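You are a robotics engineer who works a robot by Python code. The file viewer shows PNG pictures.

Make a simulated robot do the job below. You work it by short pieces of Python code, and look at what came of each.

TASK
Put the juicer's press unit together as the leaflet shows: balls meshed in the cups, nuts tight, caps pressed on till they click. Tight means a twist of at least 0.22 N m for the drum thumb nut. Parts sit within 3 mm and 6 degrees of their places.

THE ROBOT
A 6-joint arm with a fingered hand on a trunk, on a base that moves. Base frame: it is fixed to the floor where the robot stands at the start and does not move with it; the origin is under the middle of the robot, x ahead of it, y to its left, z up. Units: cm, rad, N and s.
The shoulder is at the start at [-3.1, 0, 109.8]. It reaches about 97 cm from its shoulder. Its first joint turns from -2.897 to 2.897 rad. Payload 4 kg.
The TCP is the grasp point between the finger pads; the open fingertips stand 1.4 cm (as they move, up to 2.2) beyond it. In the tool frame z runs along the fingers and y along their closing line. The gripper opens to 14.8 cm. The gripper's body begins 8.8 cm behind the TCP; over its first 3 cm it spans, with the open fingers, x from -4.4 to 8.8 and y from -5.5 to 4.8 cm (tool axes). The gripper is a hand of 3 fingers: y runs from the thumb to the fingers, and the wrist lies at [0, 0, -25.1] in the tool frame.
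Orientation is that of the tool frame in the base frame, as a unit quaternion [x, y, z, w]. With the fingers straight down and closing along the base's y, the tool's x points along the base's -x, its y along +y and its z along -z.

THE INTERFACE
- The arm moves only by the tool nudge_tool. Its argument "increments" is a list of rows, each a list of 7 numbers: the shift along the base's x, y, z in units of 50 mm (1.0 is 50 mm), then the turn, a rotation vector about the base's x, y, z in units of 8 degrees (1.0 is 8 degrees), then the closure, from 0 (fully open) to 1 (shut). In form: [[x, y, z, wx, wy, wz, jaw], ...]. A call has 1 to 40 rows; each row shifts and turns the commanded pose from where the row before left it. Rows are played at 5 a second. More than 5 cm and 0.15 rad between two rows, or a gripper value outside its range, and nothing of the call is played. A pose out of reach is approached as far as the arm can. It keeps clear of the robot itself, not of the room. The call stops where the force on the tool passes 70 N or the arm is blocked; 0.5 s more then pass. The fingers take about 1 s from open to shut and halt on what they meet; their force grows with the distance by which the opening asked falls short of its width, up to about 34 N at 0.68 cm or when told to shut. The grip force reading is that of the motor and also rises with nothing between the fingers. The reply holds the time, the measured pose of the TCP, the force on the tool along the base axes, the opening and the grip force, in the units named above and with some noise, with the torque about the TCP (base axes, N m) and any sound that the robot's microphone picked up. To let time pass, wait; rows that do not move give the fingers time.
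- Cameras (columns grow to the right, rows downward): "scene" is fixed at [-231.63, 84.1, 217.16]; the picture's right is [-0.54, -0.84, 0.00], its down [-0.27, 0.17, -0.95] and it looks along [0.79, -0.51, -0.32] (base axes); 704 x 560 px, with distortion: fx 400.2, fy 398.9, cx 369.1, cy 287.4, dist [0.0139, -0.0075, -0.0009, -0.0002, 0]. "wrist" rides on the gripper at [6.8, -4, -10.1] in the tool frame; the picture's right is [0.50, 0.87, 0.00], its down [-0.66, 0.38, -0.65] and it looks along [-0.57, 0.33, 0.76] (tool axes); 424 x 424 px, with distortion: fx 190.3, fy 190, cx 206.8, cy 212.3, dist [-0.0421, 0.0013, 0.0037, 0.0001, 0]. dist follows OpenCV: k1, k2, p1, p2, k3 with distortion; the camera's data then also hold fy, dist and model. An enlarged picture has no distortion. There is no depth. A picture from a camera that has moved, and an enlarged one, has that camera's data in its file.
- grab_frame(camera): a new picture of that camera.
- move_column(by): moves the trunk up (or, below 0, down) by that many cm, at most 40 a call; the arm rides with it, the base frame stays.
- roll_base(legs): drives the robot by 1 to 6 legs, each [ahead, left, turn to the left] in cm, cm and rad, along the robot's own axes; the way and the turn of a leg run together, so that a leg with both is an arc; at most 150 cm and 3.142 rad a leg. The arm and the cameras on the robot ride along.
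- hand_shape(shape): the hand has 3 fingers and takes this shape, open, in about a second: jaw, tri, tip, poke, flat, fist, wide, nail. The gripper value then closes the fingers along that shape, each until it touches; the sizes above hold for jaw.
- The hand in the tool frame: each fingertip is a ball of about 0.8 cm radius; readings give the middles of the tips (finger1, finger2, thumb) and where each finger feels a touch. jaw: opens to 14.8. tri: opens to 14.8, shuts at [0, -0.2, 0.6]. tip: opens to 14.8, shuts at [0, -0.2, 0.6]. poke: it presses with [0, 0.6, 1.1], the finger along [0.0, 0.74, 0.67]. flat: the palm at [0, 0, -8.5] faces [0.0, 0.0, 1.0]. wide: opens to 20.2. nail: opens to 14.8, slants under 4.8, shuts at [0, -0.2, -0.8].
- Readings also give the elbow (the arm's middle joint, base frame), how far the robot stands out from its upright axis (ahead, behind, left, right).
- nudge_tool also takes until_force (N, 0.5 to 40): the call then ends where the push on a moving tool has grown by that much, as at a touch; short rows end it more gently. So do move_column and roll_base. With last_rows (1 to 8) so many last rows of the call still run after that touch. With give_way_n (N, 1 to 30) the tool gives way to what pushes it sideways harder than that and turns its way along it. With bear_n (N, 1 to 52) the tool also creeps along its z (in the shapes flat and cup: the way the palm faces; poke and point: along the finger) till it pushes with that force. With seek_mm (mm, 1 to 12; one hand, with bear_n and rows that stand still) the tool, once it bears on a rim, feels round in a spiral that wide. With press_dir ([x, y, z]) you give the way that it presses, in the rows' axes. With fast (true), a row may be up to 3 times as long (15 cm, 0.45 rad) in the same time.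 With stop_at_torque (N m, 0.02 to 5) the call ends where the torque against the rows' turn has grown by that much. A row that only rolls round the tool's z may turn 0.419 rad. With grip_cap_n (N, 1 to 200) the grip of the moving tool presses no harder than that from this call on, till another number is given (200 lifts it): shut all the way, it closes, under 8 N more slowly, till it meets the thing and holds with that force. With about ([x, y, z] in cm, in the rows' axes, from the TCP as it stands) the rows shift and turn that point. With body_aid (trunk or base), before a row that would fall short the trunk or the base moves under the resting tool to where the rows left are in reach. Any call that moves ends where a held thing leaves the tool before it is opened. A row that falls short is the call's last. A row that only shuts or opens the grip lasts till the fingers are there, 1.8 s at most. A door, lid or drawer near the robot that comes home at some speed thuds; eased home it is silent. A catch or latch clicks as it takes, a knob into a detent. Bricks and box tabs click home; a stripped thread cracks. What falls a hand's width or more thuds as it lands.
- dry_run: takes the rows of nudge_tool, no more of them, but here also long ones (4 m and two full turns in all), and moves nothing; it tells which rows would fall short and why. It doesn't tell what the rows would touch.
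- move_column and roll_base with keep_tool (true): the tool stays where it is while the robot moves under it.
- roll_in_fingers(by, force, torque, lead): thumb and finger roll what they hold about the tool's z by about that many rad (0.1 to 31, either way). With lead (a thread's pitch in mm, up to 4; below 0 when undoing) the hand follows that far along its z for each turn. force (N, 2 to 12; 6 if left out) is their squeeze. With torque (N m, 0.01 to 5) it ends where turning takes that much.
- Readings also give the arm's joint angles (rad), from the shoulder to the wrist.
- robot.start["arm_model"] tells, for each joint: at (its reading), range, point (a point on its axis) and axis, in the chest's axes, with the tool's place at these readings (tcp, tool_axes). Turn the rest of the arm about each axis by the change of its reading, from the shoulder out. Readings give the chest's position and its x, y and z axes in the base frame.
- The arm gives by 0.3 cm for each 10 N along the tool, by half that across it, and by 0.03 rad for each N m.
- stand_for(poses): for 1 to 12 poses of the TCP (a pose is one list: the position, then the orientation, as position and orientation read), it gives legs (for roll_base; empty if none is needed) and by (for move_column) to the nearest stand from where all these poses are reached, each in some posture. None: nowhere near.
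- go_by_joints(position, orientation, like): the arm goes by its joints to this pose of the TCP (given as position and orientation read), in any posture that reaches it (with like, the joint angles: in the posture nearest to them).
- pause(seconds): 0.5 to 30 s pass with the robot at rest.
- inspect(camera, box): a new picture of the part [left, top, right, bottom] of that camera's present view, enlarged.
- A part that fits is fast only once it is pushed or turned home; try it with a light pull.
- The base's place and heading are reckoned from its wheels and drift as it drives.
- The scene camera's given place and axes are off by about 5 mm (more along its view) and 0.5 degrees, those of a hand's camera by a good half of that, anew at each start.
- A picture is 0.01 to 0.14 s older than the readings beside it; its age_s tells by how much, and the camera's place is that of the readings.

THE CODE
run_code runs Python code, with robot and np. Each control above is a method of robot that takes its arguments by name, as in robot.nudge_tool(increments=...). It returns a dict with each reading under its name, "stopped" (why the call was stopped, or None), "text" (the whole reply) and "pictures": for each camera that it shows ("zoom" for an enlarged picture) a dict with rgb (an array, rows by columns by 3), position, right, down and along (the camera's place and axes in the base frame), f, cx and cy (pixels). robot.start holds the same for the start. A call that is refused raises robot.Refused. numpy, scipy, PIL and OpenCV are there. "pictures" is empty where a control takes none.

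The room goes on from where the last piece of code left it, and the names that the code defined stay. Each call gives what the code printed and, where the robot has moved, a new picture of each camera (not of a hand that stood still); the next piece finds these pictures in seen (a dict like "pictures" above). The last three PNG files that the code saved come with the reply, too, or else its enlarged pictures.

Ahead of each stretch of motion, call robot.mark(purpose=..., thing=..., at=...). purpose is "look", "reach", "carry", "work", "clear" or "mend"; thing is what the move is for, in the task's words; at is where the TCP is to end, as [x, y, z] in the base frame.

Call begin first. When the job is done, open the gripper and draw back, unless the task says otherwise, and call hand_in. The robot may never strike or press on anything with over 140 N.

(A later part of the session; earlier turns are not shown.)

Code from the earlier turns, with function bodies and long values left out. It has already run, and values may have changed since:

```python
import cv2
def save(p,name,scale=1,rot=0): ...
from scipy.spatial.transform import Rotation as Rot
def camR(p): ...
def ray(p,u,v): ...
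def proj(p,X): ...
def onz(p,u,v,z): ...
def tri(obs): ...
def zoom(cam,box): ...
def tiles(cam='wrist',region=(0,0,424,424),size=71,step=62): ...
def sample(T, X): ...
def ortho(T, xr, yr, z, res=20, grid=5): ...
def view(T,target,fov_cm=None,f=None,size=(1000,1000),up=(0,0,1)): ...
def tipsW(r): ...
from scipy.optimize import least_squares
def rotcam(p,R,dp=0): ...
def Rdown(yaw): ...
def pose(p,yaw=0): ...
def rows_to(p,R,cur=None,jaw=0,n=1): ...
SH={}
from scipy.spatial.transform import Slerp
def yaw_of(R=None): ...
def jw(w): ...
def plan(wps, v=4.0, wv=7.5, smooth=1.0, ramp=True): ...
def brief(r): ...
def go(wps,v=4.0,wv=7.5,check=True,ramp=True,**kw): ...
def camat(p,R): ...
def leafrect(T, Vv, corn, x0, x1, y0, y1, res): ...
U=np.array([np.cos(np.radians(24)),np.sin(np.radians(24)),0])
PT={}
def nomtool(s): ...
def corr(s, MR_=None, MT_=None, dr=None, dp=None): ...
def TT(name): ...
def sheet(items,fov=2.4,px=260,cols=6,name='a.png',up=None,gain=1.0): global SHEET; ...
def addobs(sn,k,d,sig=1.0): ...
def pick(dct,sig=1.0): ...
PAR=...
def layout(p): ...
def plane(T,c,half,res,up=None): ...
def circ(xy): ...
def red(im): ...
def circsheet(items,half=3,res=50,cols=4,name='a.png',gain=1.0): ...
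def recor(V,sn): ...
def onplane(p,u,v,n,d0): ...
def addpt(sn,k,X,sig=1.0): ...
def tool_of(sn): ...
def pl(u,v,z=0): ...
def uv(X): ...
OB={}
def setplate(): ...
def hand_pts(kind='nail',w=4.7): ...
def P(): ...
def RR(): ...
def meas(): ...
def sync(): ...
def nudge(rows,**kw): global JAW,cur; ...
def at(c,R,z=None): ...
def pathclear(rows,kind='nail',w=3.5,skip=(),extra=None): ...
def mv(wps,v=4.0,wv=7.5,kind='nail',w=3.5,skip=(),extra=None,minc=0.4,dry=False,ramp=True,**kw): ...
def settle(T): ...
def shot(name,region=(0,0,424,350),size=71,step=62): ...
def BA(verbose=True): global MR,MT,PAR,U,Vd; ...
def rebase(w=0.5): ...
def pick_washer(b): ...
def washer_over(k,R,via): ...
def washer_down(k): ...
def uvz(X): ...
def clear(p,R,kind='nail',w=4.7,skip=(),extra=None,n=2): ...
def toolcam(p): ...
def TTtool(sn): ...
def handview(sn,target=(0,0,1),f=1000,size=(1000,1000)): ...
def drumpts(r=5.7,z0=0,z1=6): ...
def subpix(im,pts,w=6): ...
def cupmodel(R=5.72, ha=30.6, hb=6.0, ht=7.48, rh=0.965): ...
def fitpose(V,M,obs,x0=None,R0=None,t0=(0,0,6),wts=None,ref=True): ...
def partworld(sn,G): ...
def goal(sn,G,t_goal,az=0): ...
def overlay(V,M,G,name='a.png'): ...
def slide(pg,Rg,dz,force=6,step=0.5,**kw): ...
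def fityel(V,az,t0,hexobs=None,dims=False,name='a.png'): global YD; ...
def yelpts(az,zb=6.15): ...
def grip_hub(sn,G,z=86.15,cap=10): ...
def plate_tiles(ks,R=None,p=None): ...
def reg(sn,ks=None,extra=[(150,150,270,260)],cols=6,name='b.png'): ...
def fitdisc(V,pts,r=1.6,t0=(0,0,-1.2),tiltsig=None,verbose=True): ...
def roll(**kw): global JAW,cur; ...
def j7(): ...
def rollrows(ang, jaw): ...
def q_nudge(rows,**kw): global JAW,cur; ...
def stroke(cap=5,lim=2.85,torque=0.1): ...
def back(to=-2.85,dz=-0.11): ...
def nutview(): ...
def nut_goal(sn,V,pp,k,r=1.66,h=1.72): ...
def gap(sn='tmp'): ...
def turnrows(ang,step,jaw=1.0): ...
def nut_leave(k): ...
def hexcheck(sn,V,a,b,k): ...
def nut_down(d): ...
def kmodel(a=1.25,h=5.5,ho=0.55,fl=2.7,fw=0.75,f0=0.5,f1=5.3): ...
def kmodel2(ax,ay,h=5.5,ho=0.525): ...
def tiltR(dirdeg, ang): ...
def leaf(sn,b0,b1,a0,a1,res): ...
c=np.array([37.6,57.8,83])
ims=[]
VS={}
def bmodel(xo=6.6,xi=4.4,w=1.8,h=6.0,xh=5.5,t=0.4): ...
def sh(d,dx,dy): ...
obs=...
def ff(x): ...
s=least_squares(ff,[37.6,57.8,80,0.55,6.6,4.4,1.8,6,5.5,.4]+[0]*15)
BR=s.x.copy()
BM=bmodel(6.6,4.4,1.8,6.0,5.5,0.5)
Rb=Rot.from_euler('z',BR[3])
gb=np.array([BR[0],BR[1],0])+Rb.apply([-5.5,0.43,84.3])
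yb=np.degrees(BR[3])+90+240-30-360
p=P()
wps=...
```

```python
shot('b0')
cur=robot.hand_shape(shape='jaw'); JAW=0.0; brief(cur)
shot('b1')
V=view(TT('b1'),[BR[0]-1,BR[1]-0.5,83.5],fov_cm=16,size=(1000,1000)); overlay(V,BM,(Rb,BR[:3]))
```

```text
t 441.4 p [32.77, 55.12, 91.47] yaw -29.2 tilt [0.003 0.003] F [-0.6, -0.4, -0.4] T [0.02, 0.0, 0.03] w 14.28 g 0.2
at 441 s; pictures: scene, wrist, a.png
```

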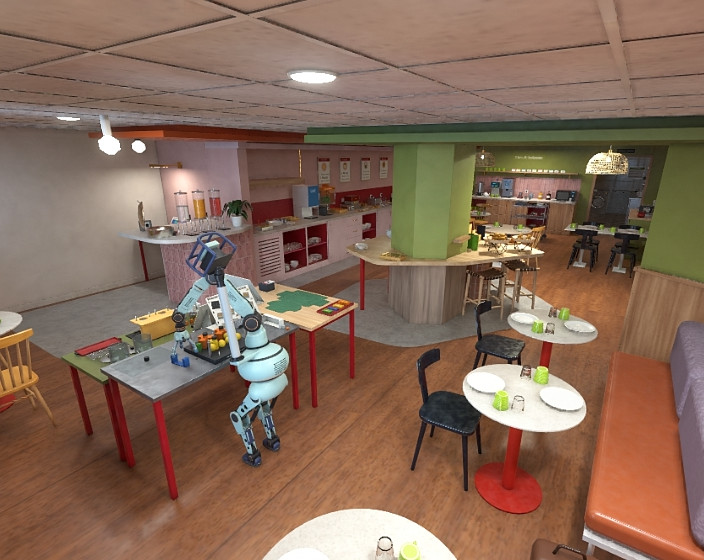

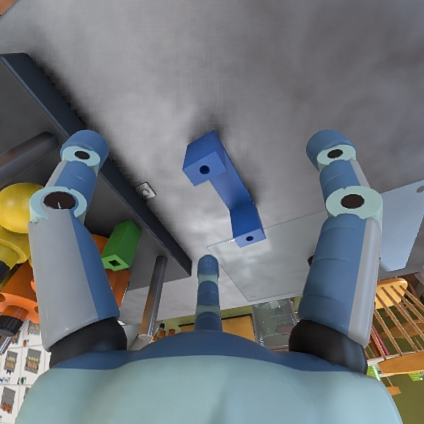

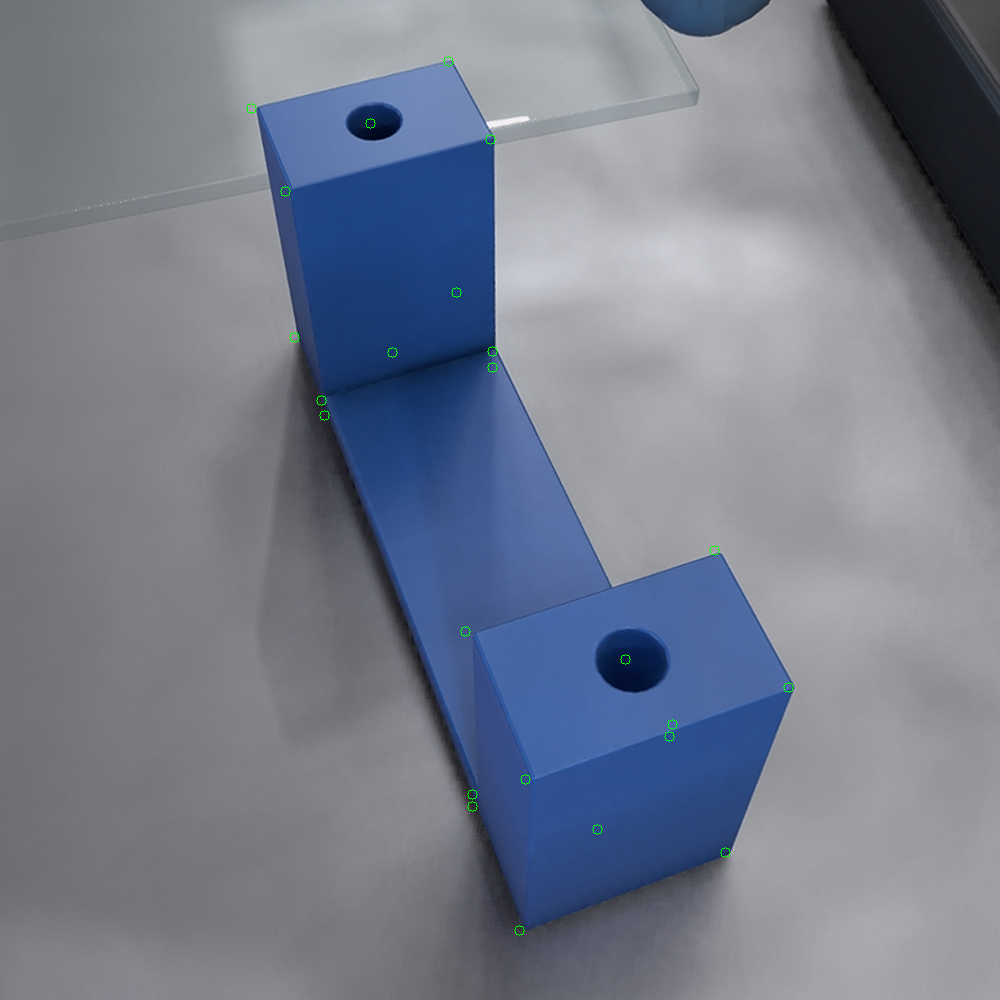

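```python
o={'toFL':(257,107),'toFR':(451,60),'tiFR':(494,138),'tiFL':(292,189),'hF':(375,121),'tiNL':(473,633),'tiNR':(720,552),'toNR':(793,688),'toNL':(534,780),'hN':(633,660),'boNL':(527,928),'boNR':(731,852)}
Gw=fitpose(V,BM,o,R0=Rb,t0=BR[:3],ref=False)
p0,M0=tool_of('b1')
gb=Gw[1]+Gw[0].apply([-5.5,0.43,4.3])+(P()-p0); print(gb)
mv([([gb[0],gb[1],88],None,jw(6.5)),(gb,None,jw(5.2))],v=1.8,kind='jaw',w=None,skip=('blue',),until_force=6)
nudge([[0,0,0,0,0,0,1.0]],grip_cap_n=16)
print(cur['fingertips'],cur['touch'])
shot('b2')
V=handview('b2',(2,2,1.5),f=900,size=(1000,1000)); save(V['rgb'],'a.png')
```

```text
rot deg [-0.15 -0.37  0.05] [0.12 0.09 0.05] t [37.779 57.438 79.819] [0.018 0.012 0.018] res {'toFL': [-0.8, -0.2], 'toFR': [1.5, -0.8], 'tiFR': [1.6, 0.3], 'tiFL': [-1.3, 1.7], 'hF': [-0.2, 1.4], 'tiNL': [-0.5, -0.2], 'tiNR': [0.7, -1.0], 'toNR': [2.3, -0.2], 'toNL': [-0.6, 0.8], 'hN': [-1.1, -0.0], 'boNL': [-1.1, -0.3], 'boNR': [-0.5, -1.4]}
[32.86753146 55.13774656 84.03407016]
clear [(7.68, 'postLN', [32.8, 55.1, 91.1]), (8.35, 'plate', [32.9, 55.1, 84.0]), (8.69, 'kL', [32.9, 55.1, 84.5])] rows 6
t 444.9 p [32.88, 55.1, 84.08] yaw -29.2 tilt [0.003 0.003] F [0.6, 0.0, 0.1] T [0.01, 0.0, 0.01] w 5.24 g 0.1  
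    joints allow a turn about the tool's z of: [2.618, -3.316]
    meas-cmd [ 0.01 -0.04  0.05] [ 0.19 -0.17  0.05]
t 446.4 p [32.88, 55.09, 84.06] yaw -29.2 tilt [0.003 0.003] F [0.0, -0.4, 0.5] T [-0.03, -0.04, 0.03] w 2.32 g 15.9  
    mean force: [-0.21, -0.02, 0.28]
    touch: [[1.19, 0.72, 0.57], [-1.29, 0.51, 0.58], [-0.29, -1.35, 0.63]]
    joints allow a turn about the tool's z of: [2.618, -3.316]
    meas-cmd [ 0.01 -0.05  0.03] [ 0.19 -0.17  0.05]
[[1.63, 0.95, 0.51], [-1.61, 1.02, 0.61], [-0.05, -1.88, 0.59]] [[1.19, 0.72, 0.57], [-1.29, 0.51, 0.58], [-0.29, -1.35, 0.63]]
at 446 s; pictures: scene, wrist, a.png
```

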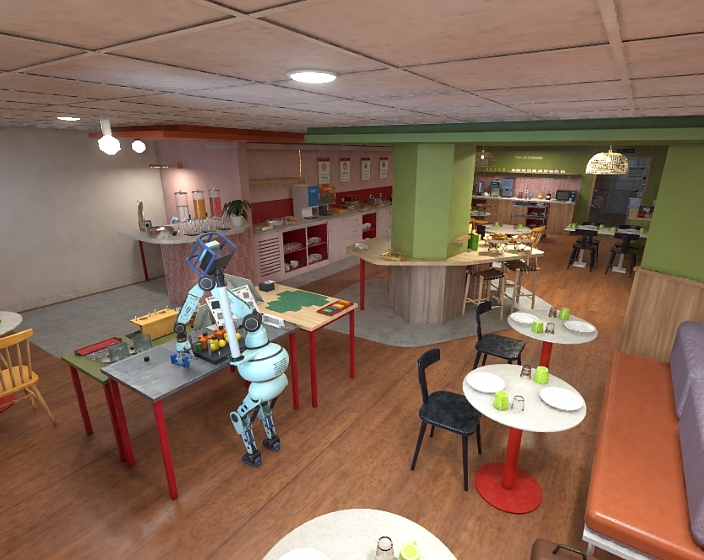

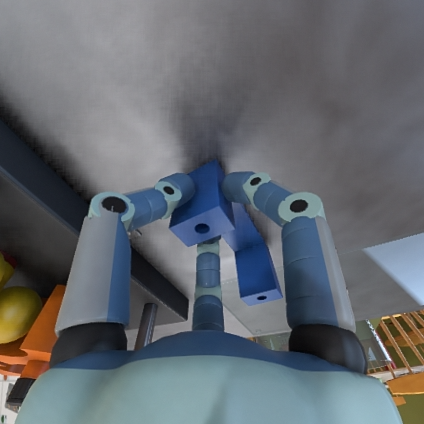

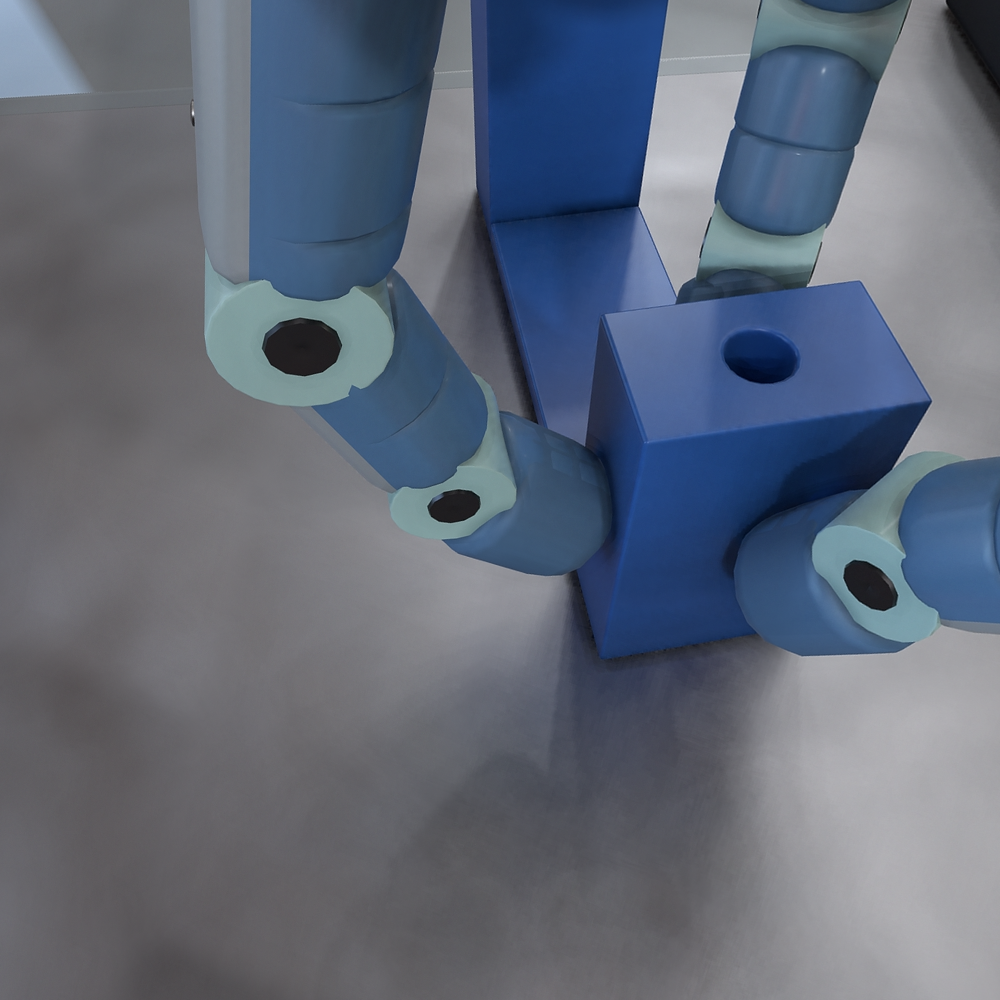

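```python
del OB['blue']
tgt=np.array([*(PT['pinFL'][:2]),87.5])+0.43*U
robot.mark(purpose='carry',thing='blue bracket',at=tgt.tolist())
Vb2=handview('b2',(4,4,0.5),f=750,size=(800,900))
p=P()
mv([(p+[0,0,5],None,None)],v=1.5,kind='jaw',w=2.5)
shot('b3',[(150,140,310,330)])
V=handview('b3',(4,4,0.5),f=750,size=(800,900)); save(np.hstack([Vb2['rgb'],V['rgb']]),'a.png')
```

```text
clear [(9.21, 'plate', [32.9, 55.1, 84.4]), (9.24, 'kL', [32.9, 55.1, 84.4]), (9.24, 'postLN', [32.9, 55.1, 84.4])] rows 5
t 447.8 p [32.87, 55.32, 89.15] yaw -29.2 tilt [0.001 0.004] F [-0.5, -0.4, -1.4] T [-0.02, 0.06, 0.01] w 2.2 g 15.9  
    touch: [[0.83, 0.37, 0.39], [-1.24, 0.64, 0.52], [-0.22, -1.41, 0.57]]
    joints allow a turn about the tool's z of: [2.618, -3.142]
    meas-cmd [0.   0.18 0.12] [ 0.22 -0.06  0.05]
at 448 s; pictures: scene, wrist, a.png
```

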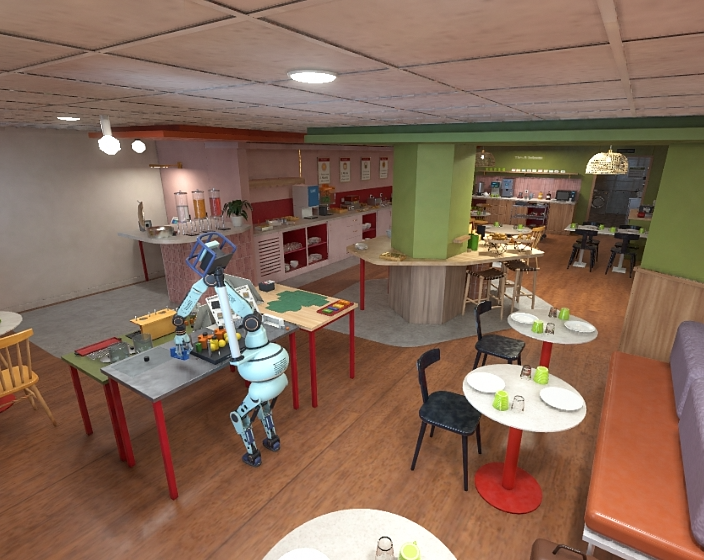

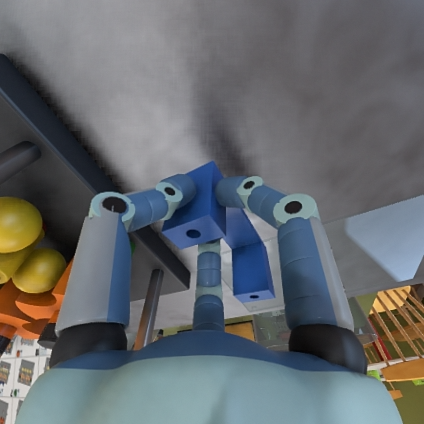

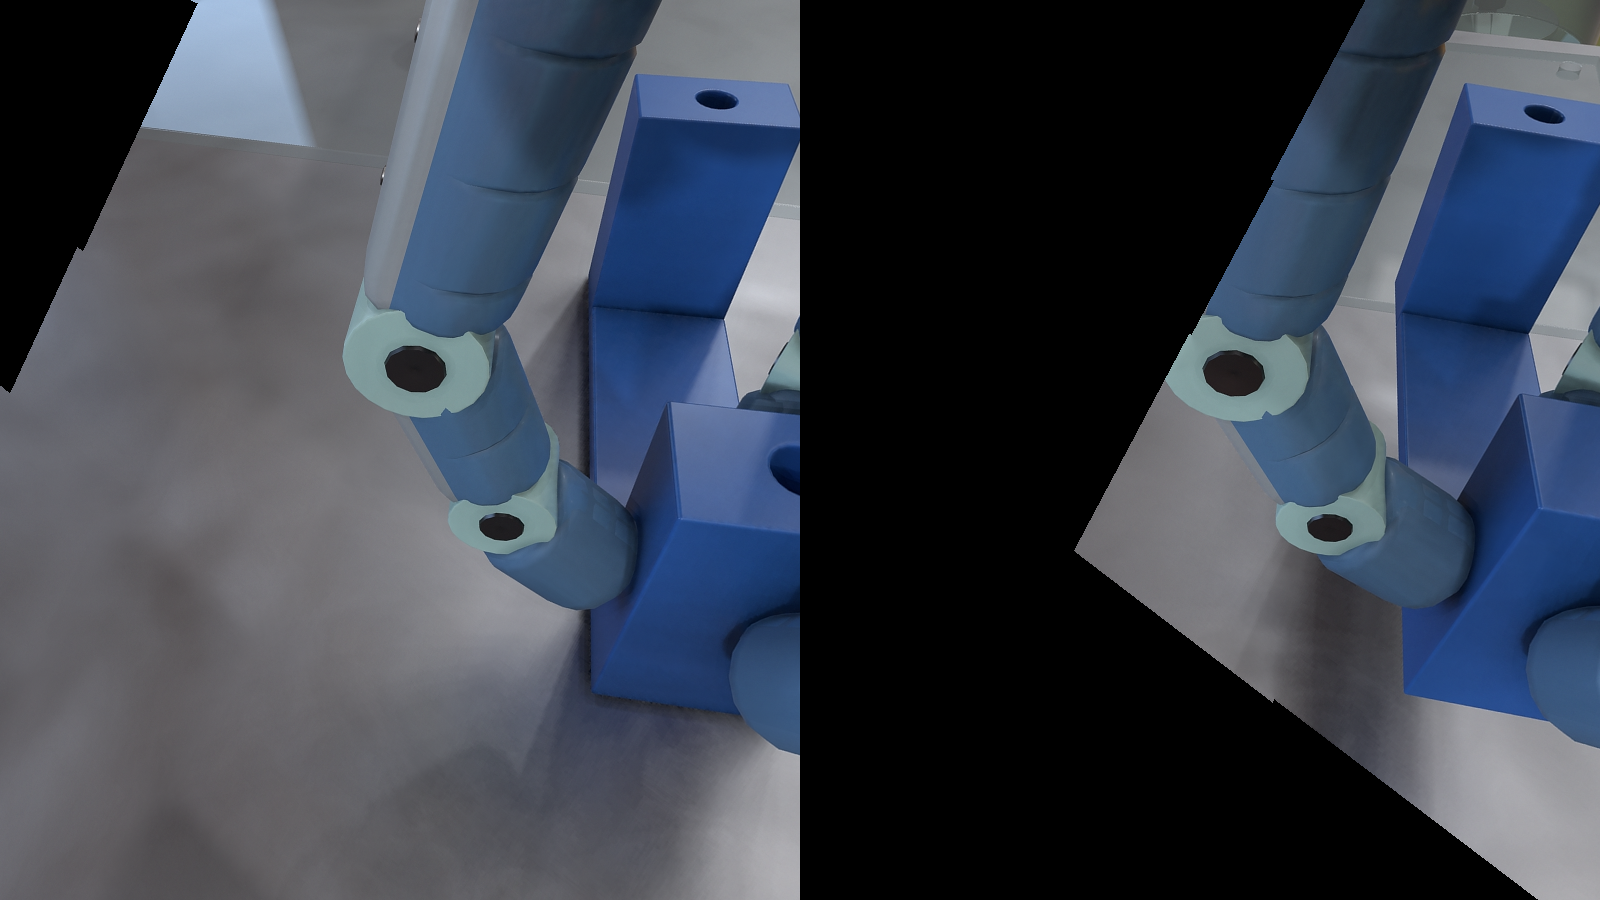

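```python
print(cur['fingertips'])
V=handview('b3',(-1,2.5,1),f=900,size=(1000,1100)); save(V['rgb'],'a.png')
```

```text
[[1.16, 0.74, 0.44], [-1.56, 1.02, 0.51], [0.03, -1.81, 0.45]]
at 448 s; pictures: a.png
```

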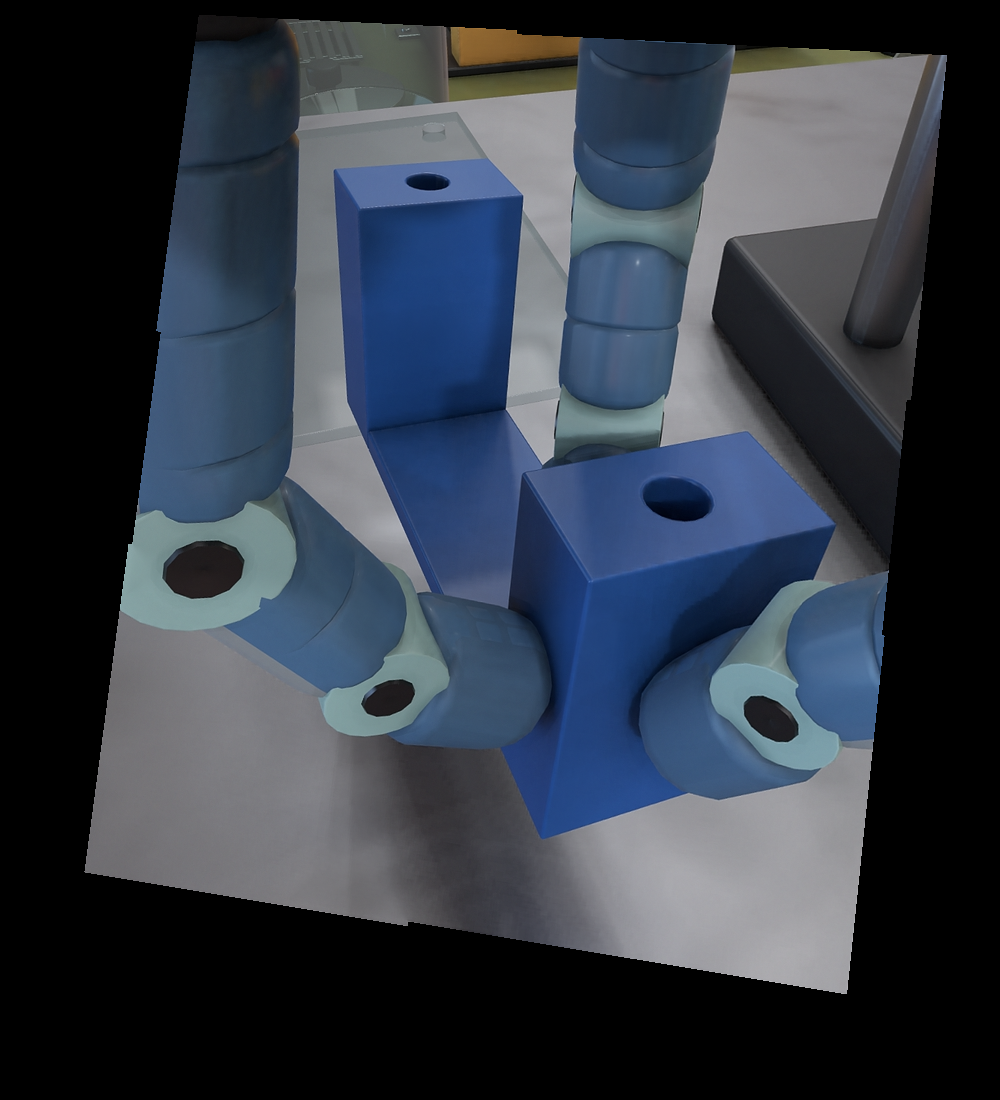

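```python
o={'toFL':(334,169),'toFR':(486,159),'tiFR':(523,196),'tiFL':(359,209),'hF':(428,181),'tiNL':(523,473),'tiNR':(749,432),'toNR':(836,525),'toNL':(590,582),'hN':(678,498),'boNL':(542,839),'fiFR':(507,409),'boFL':(349,401)}
p,M=tool_of('b3'); Rb0=Rot.from_matrix(M).inv()*Rb
G=fitpose(V,BM,o,R0=Rb0,t0=(0,5,4),ref=False)
ctr=(PT['pinFL']+PT['pinFR'])/2
pg,Rg=goal('b3',G,[ctr[0],ctr[1],88.6],az=-90)
bex=np.array([[*(G[0].apply([x,y,z])+G[1]),1.1] for x in(-5.5,5.5) for y in(-0.9,0.9) for z in(1,3,5)]+[[*(G[0].apply([x,y,0.5])+G[1]),0.7] for x in(-3,-1,1,3) for y in(-1.2,1.2)])
print(pg,yaw_of(Rg),clear(pg-[0,0,5.2],Rg,'jaw',3.5,skip=('pinFL','pinFR','plate'),n=3,extra=bex))
```

```text
rot deg [ 5.04  1.92 -0.18] [0.13 0.07 0.07] t [-3.36   4.384  4.312] [0.02  0.016 0.016] res {'toFL': [-0.7, -0.0], 'toFR': [2.5, -1.5], 'tiFR': [1.4, -0.6], 'tiFL': [-0.1, 1.1], 'hF': [-0.1, 1.1], 'tiNL': [-0.7, -0.3], 'tiNR': [-1.8, -1.8], 'toNR': [1.2, 0.1], 'toNL': [0.8, 1.0], 'hN': [-0.7, 0.5], 'boNL': [0.2, -1.1], 'fiFR': [-0.6, 1.5], 'boFL': [-1.6, 0.1]}
b3 tool [32.77 55.21 89.16] part origin [37.847 57.412 84.856] uv [ 2.349 29.243] az(plate) 7.21 axis tilt deg (U,V) [ 2.53 -4.75]
delta [ 25.87 -14.51   3.48] [ -6.09  -0.31 -97.05]
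[58.73933689 40.62748361 92.51513565] -126.39906927364643 [(1.02, 'dRF'), (1.07, 'dLF'), (3.58, 'postLF')]
at 448 s; pictures: none, as the robot has not moved
```

```python
p=P(); S=Slerp([0,1],Rot.concatenate([RR(),Rg]))
wps=[([37,57,95],S(0.08),None),([46,56,100.3],S(0.35),None),([56,47,100.3],S(0.8),None),([pg[0]+0.6,pg[1]+0.8,97],Rg,None),(pg,Rg,None)]
mv(wps,v=2.4,wv=6,kind='jaw',w=2.5,skip=('plate',),extra=bex,minc=0.5)
reg('b4',extra=[(150,140,310,330)])
V=handview('b4',(-1,2.5,1),f=900,size=(1000,1100)); save(V['rgb'],'a.png'); print(cur['fingertips'])
```

```text
clear [(0.99, 'pinFR', [58.7, 40.6, 92.5]), (1.02, 'dRF', [58.7, 40.6, 92.5]), (1.02, 'pinFL', [58.7, 40.6, 92.5])] rows 22
t 452.7 p [58.81, 40.79, 92.64] yaw -126.0 tilt [-0.059 -0.064] F [-0.1, 0.1, -1.1] T [0.07, 0.03, -0.01] w 2.2 g 16.0  
    touch: [[0.58, 0.36, 0.54], [-1.31, 0.41, 0.57], [-0.16, -1.38, 0.59]]
    joints allow a turn about the tool's z of: [1.745, -4.189]
    meas-cmd [0.07 0.16 0.12] [ 0.13 -0.42  0.42]
[[1.15, 0.59, 0.4], [-1.55, 0.9, 0.58], [0.03, -1.97, 0.57]]
at 453 s; pictures: scene, wrist, b.png, a.png
```

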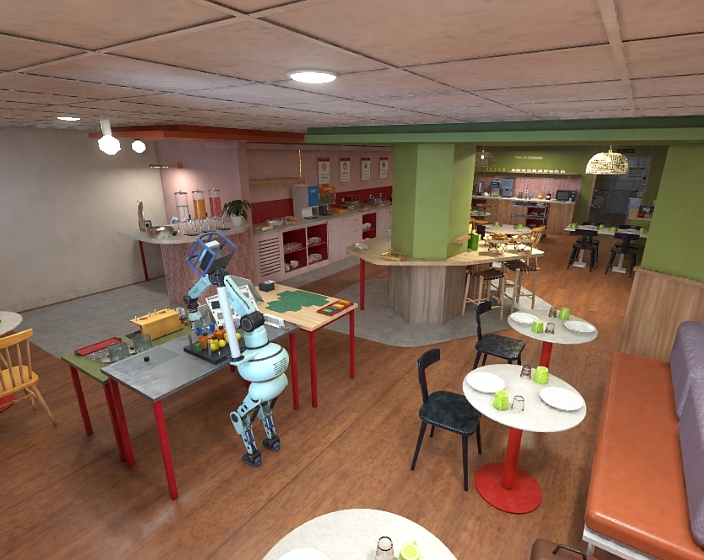

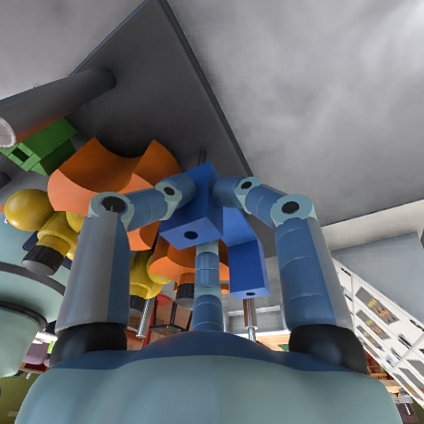

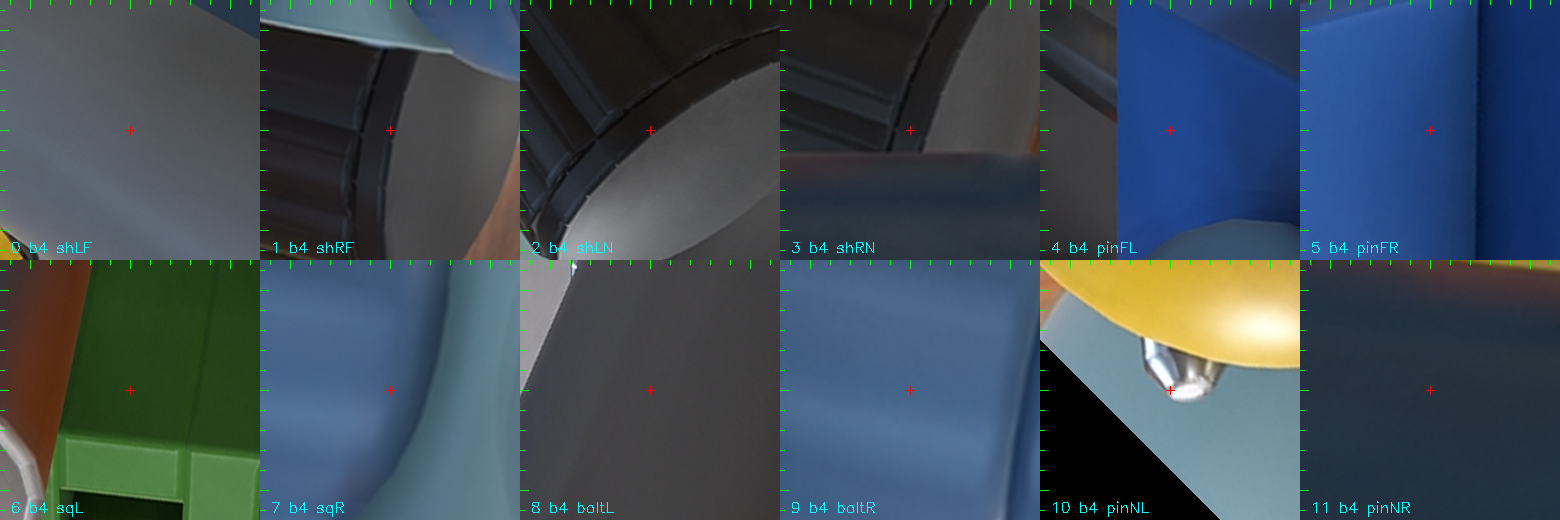

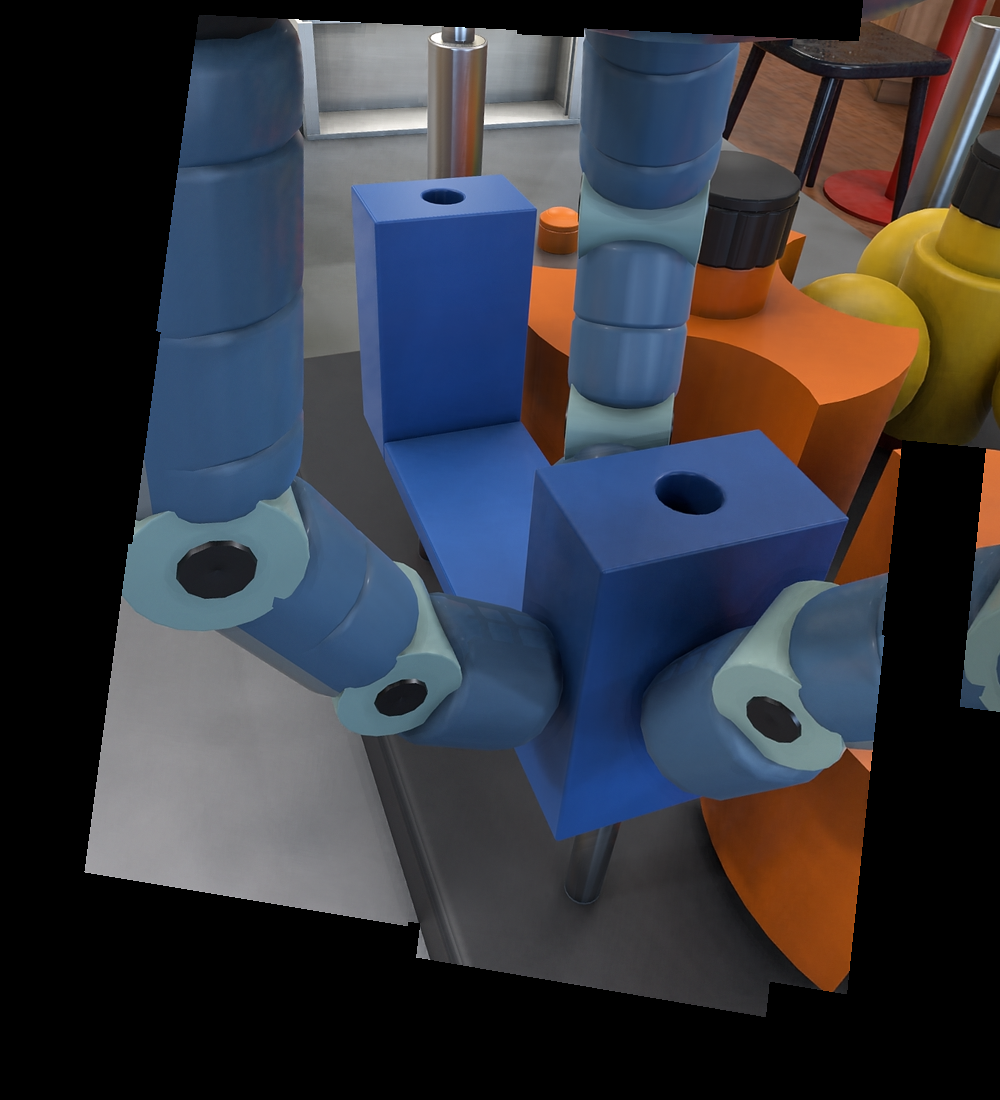

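```python
shot('b4',(0,0,424,350))
def X3(k,z): return np.array([PT[k][0],PT[k][1],z])
def circview(items,fov=3.0,px=400,cols=4,name='a.png',gain=1.0):
    global CV
    ims=[];CV=[]
    for sn,c,r in items:
        v=view(TT(sn),c,fov_cm=max(fov,2.6*r),size=(px,px)); im=v['rgb'].copy()
        if gain!=1: im=(255*(im/255.)**(1/gain)).astype(np.uint8)
        for a in np.radians(np.arange(0,360,15)):
            q=proj(v,c+r*np.array([np.cos(a),np.sin(a),0])); cv2.circle(im,(int(round(q[0])),int(round(q[1]))),1,(0,255,0),-1)
        cv2.drawMarker(im,(px//2,px//2),(255,0,0),cv2.MARKER_CROSS,9,1); cv2.putText(im,'%d %s %.0fpx/cm'%(len(ims),sn,px/max(fov,2.6*r)),(5,15),0,.5,(0,255,255),1)
        ims.append(im); CV.append((sn,c,v,px,cols))
    while len(ims)%cols: ims.append(np.zeros_like(ims[0]))
    save(np.vstack([np.hstack(ims[i:i+cols]) for i in range(0,len(ims),cols)]),name)
circview([('b4',X3('pinFL',83.4),0.4),('b4',X3('postRF',94.55),0.85),('b4',X3('postLF',94.55),0.85),('b4',X3('postRN',94.55),0.85),('b4',X3('shRF',93.45),1.66),('b4',X3('shLN',93.45),1.66),('b4',X3('sqL',89.0),0.74),('b4',PT['pinNL'],0.15)],gain=1.4)
```

```text
at 453 s; pictures: a.png
```

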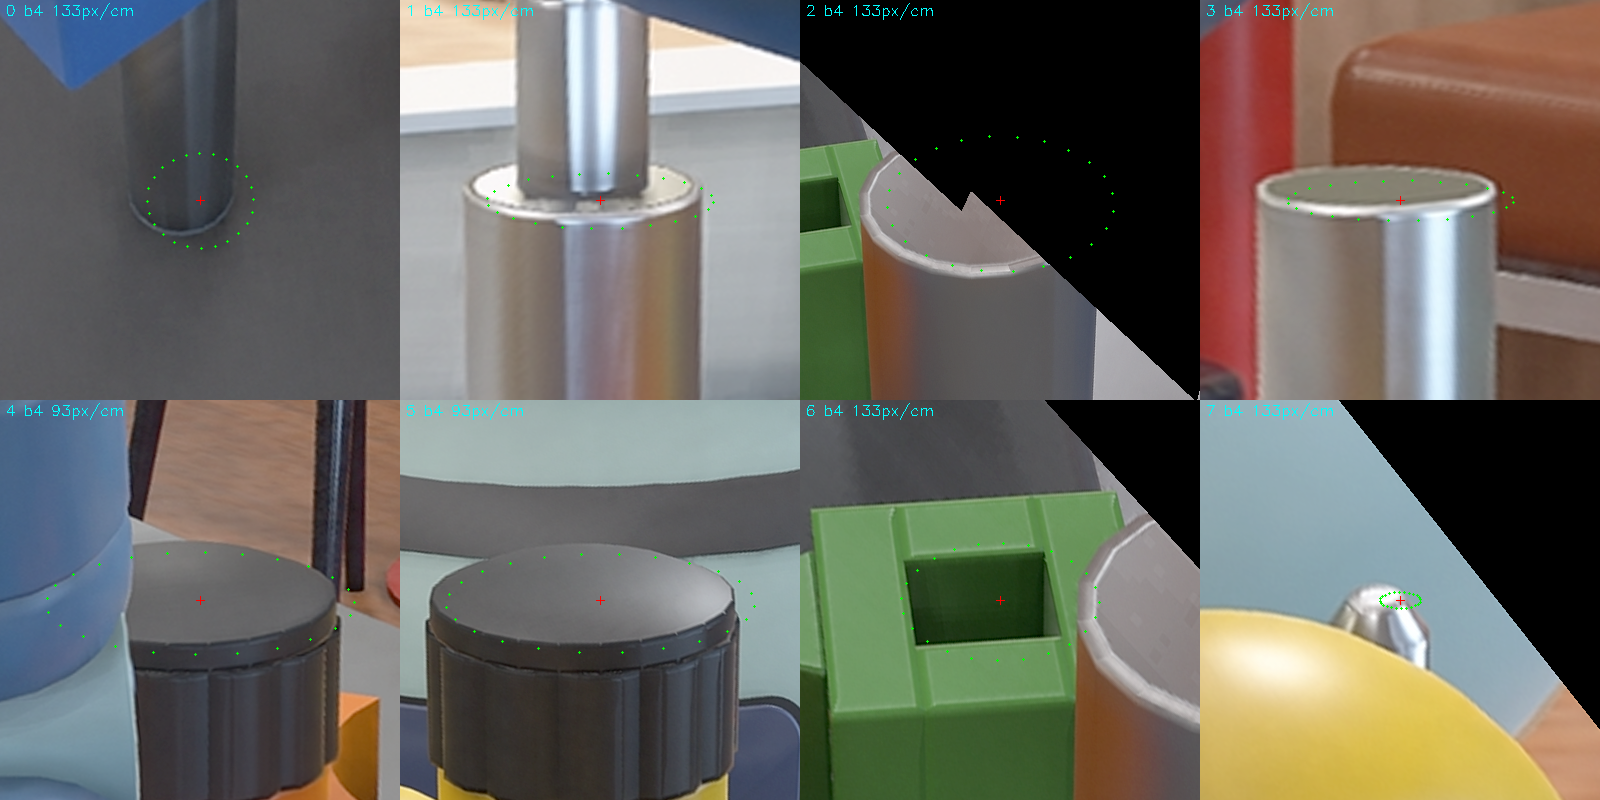

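```python
def localreg(dct,srot=0.0015):
    sn=CV[list(dct)[0]][0]; D=[];X=[]
    for i,(u,v) in dct.items():
        s_,c,V_,px,cols=CV[i]; d=ray(V_,u-(i%cols)*px,v-(i//cols)*px); D.append(d/np.linalg.norm(d)); X.append(c); o=V_['position']
    D=np.array(D);X=np.array(X)
    def f(x):
        c=np.cross(Rot.from_rotvec(x[3:]).apply(D),X-o-x[:3]); return np.r_[(c/0.025).ravel(),x[:3]/0.3,x[3:]/srot]
    s=least_squares(f,np.zeros(6),x_scale=[1,1,1,.01,.01,.01]); print('dt',s.x[:3].round(3),'drot',np.degrees(s.x[3:]).round(2),'res',(np.linalg.norm(s.fun[:-6].reshape(-1,3),axis=1)*0.025).round(3))
    SH[sn]['dp']=SH[sn].get('dp',np.zeros(6))+s.x
localreg({0:(181,189),1:(583,190),2:(979,198),3:(1377,189),4:(184,592),5:(582,592),6:(982,597),7:(1384,593)})
V=handview('b4',(-1,2.5,1),f=900,size=(1000,1100))
o={'toFL':(351,185),'toFR':(501,175),'tiFR':(536,209),'tiFL':(375,222),'hF':(443,197),'tiNL':(535,472),'tiNR':(759,429),'toNR':(848,519),'toNL':(603,574),'hN':(690,493),'boNL':(559,840),'fiFR':(520,422),'boFL':(365,413)}
G=fitpose(V,BM,o,R0=G[0],t0=G[1],ref=False)
pg,Rg=goal('b4',G,[ctr[0],ctr[1],87.75],az=-90)
t,Rw=partworld('b4',G); print([uvz(t+Rw.apply(BM[k])).round(2) for k in('pN','pF')],uvz(PT['pinFL']),uvz(PT['pinFR']))
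overlay(V,BM,G)
```

```text
dt [-0.152  0.122 -0.093] drot [-0.07 -0.06  0.01] res [0.016 0.009 0.024 0.011 0.013 0.025 0.005 0.03 ]
rot deg [-0.31  1.82 -0.69] [0.12 0.06 0.06] t [-3.55   4.111  4.528] [0.019 0.015 0.015] res {'toFL': [-0.9, 0.6], 'toFR': [0.8, -1.7], 'tiFR': [1.2, -0.4], 'tiFL': [-0.0, 1.8], 'hF': [-0.5, -0.1], 'tiNL': [0.5, -1.9], 'tiNR': [-0.6, -0.1], 'toNR': [0.8, 0.0], 'toNL': [0.5, 0.6], 'hN': [-0.9, 1.1], 'boNL': [-0.9, -0.9], 'fiFR': [0.9, -0.1], 'boFL': [-1.0, 1.3]}
b4 tool [58.74 40.72 92.47] part origin [59.734 35.148 88.23 ] uv [13.561  0.105] az(plate) -90.19 axis tilt deg (U,V) [ 0.15 -1.84]
delta [ 0.11  0.08 -0.66] [-1.63 -0.87  0.19]
b4 tool [58.74 40.72 92.47] part origin [59.734 35.148 88.23 ] uv [13.561  0.105] az(plate) -90.19 axis tilt deg (U,V) [ 0.15 -1.84]
[array([13.58,  5.6 , 88.41]), array([13.54, -5.39, 88.05])] [13.72  5.5  87.38] [13.72 -5.5  87.38]
at 453 s; pictures: a.png
```

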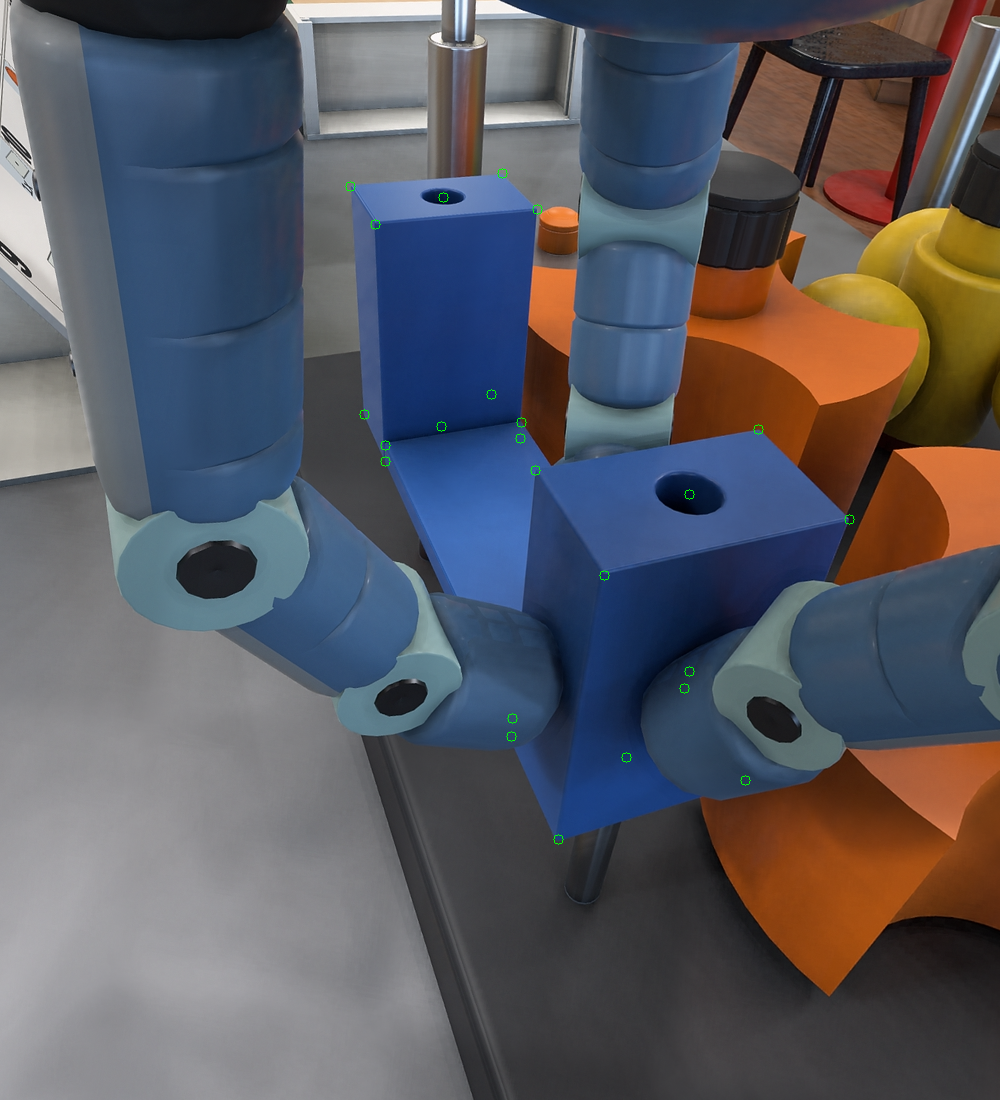

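```python
Rg2=Rot.from_rotvec(-U*np.radians(0.2))*Rg
rows=plan([(pg,Rg2,None)],v=1.0,ramp=False)+[[0,0,-0.25/5,0,0,0,1.0]]*4+[[0,0,-0.45/5,0,0,0,1.0]]*7+[[0,0,-0.2/5,0,0,0,1.0]]*4
nudge(rows,until_force=7)
shot('b5',(0,0,424,350))
V=handview('b5',(-1,2.5,1),f=900,size=(1000,1100)); save(V['rgb'],'a.png'); print(cur['fingertips'])
```

```text
t 456.7 p [58.75, 40.74, 87.32] yaw -125.8 tilt [-0.041 -0.095] F [-0.3, -0.2, 1.6] T [0.06, 0.04, 0.01] w 2.25 g 15.9 STOP stopped in row 16: the force on the tool changed by as much as was asked; the commanded pose now lies on the row's line, as far along as the tool got
    touch: [[0.59, 0.29, 0.38], [-1.43, 0.52, 0.52], [-0.2, -1.42, 0.5]]
    joints allow a turn about the tool's z of: [1.745, -4.189]
    stopped in row 16: the force on the tool changed by as much as was asked; the commanded pose now lies on the row's line, as far along as the tool got
[[1.15, 0.59, 0.4], [-1.59, 0.84, 0.51], [0.03, -1.97, 0.57]]
at 457 s; pictures: scene, wrist, a.png
```

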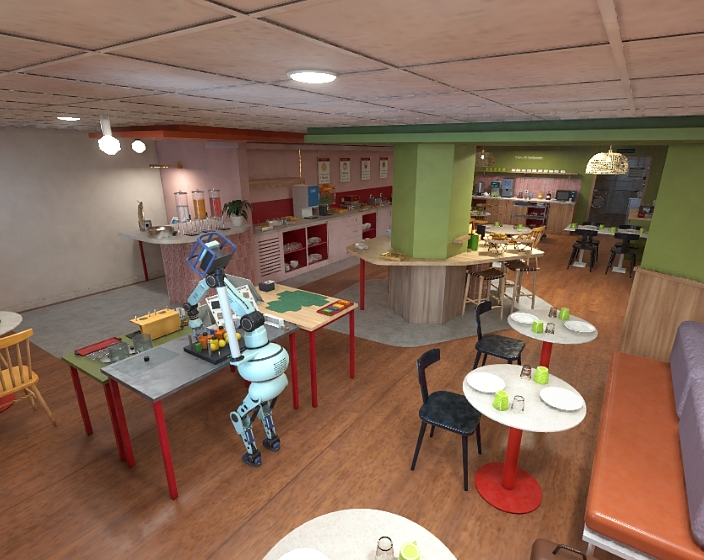

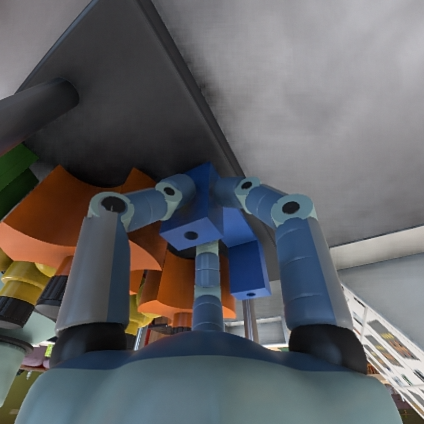

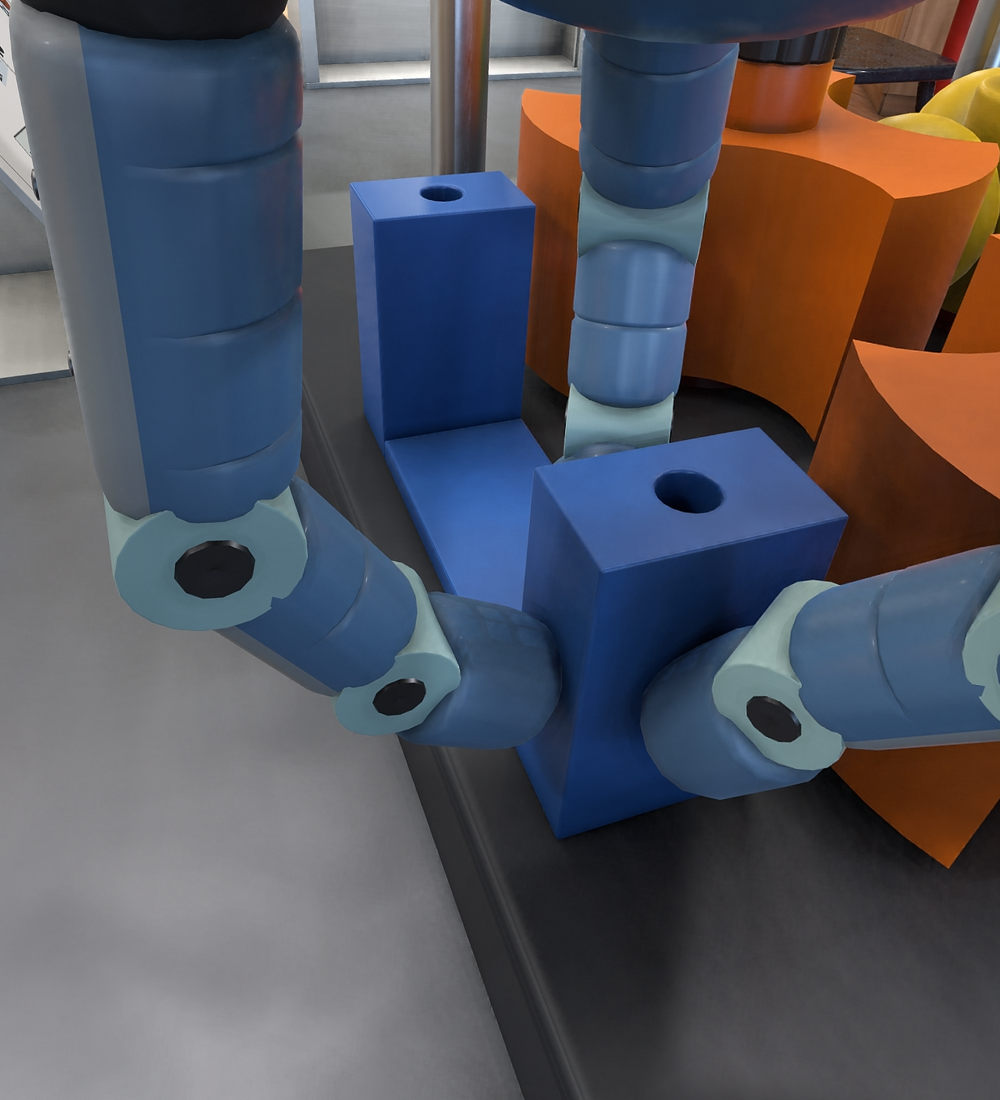

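```python
c=pl(-1.35,-52,83.5)
ims=[];VS={}
for sn in ['k2a','k2b','n4a','n4d','s2','s5']:
    v=view(TT(sn),c,fov_cm=32,size=(900,560)); VS[sn]=v; im=v['rgb'].copy(); cv2.putText(im,sn+' '+str(uvz(v['position']).round(0)),(5,15),0,.5,(255,0,0),1); ims.append(im)
save(np.vstack([np.hstack(ims[i:i+2]) for i in range(0,len(ims),2)]),'b.png')
```

```text
at 457 s; pictures: b.png
```

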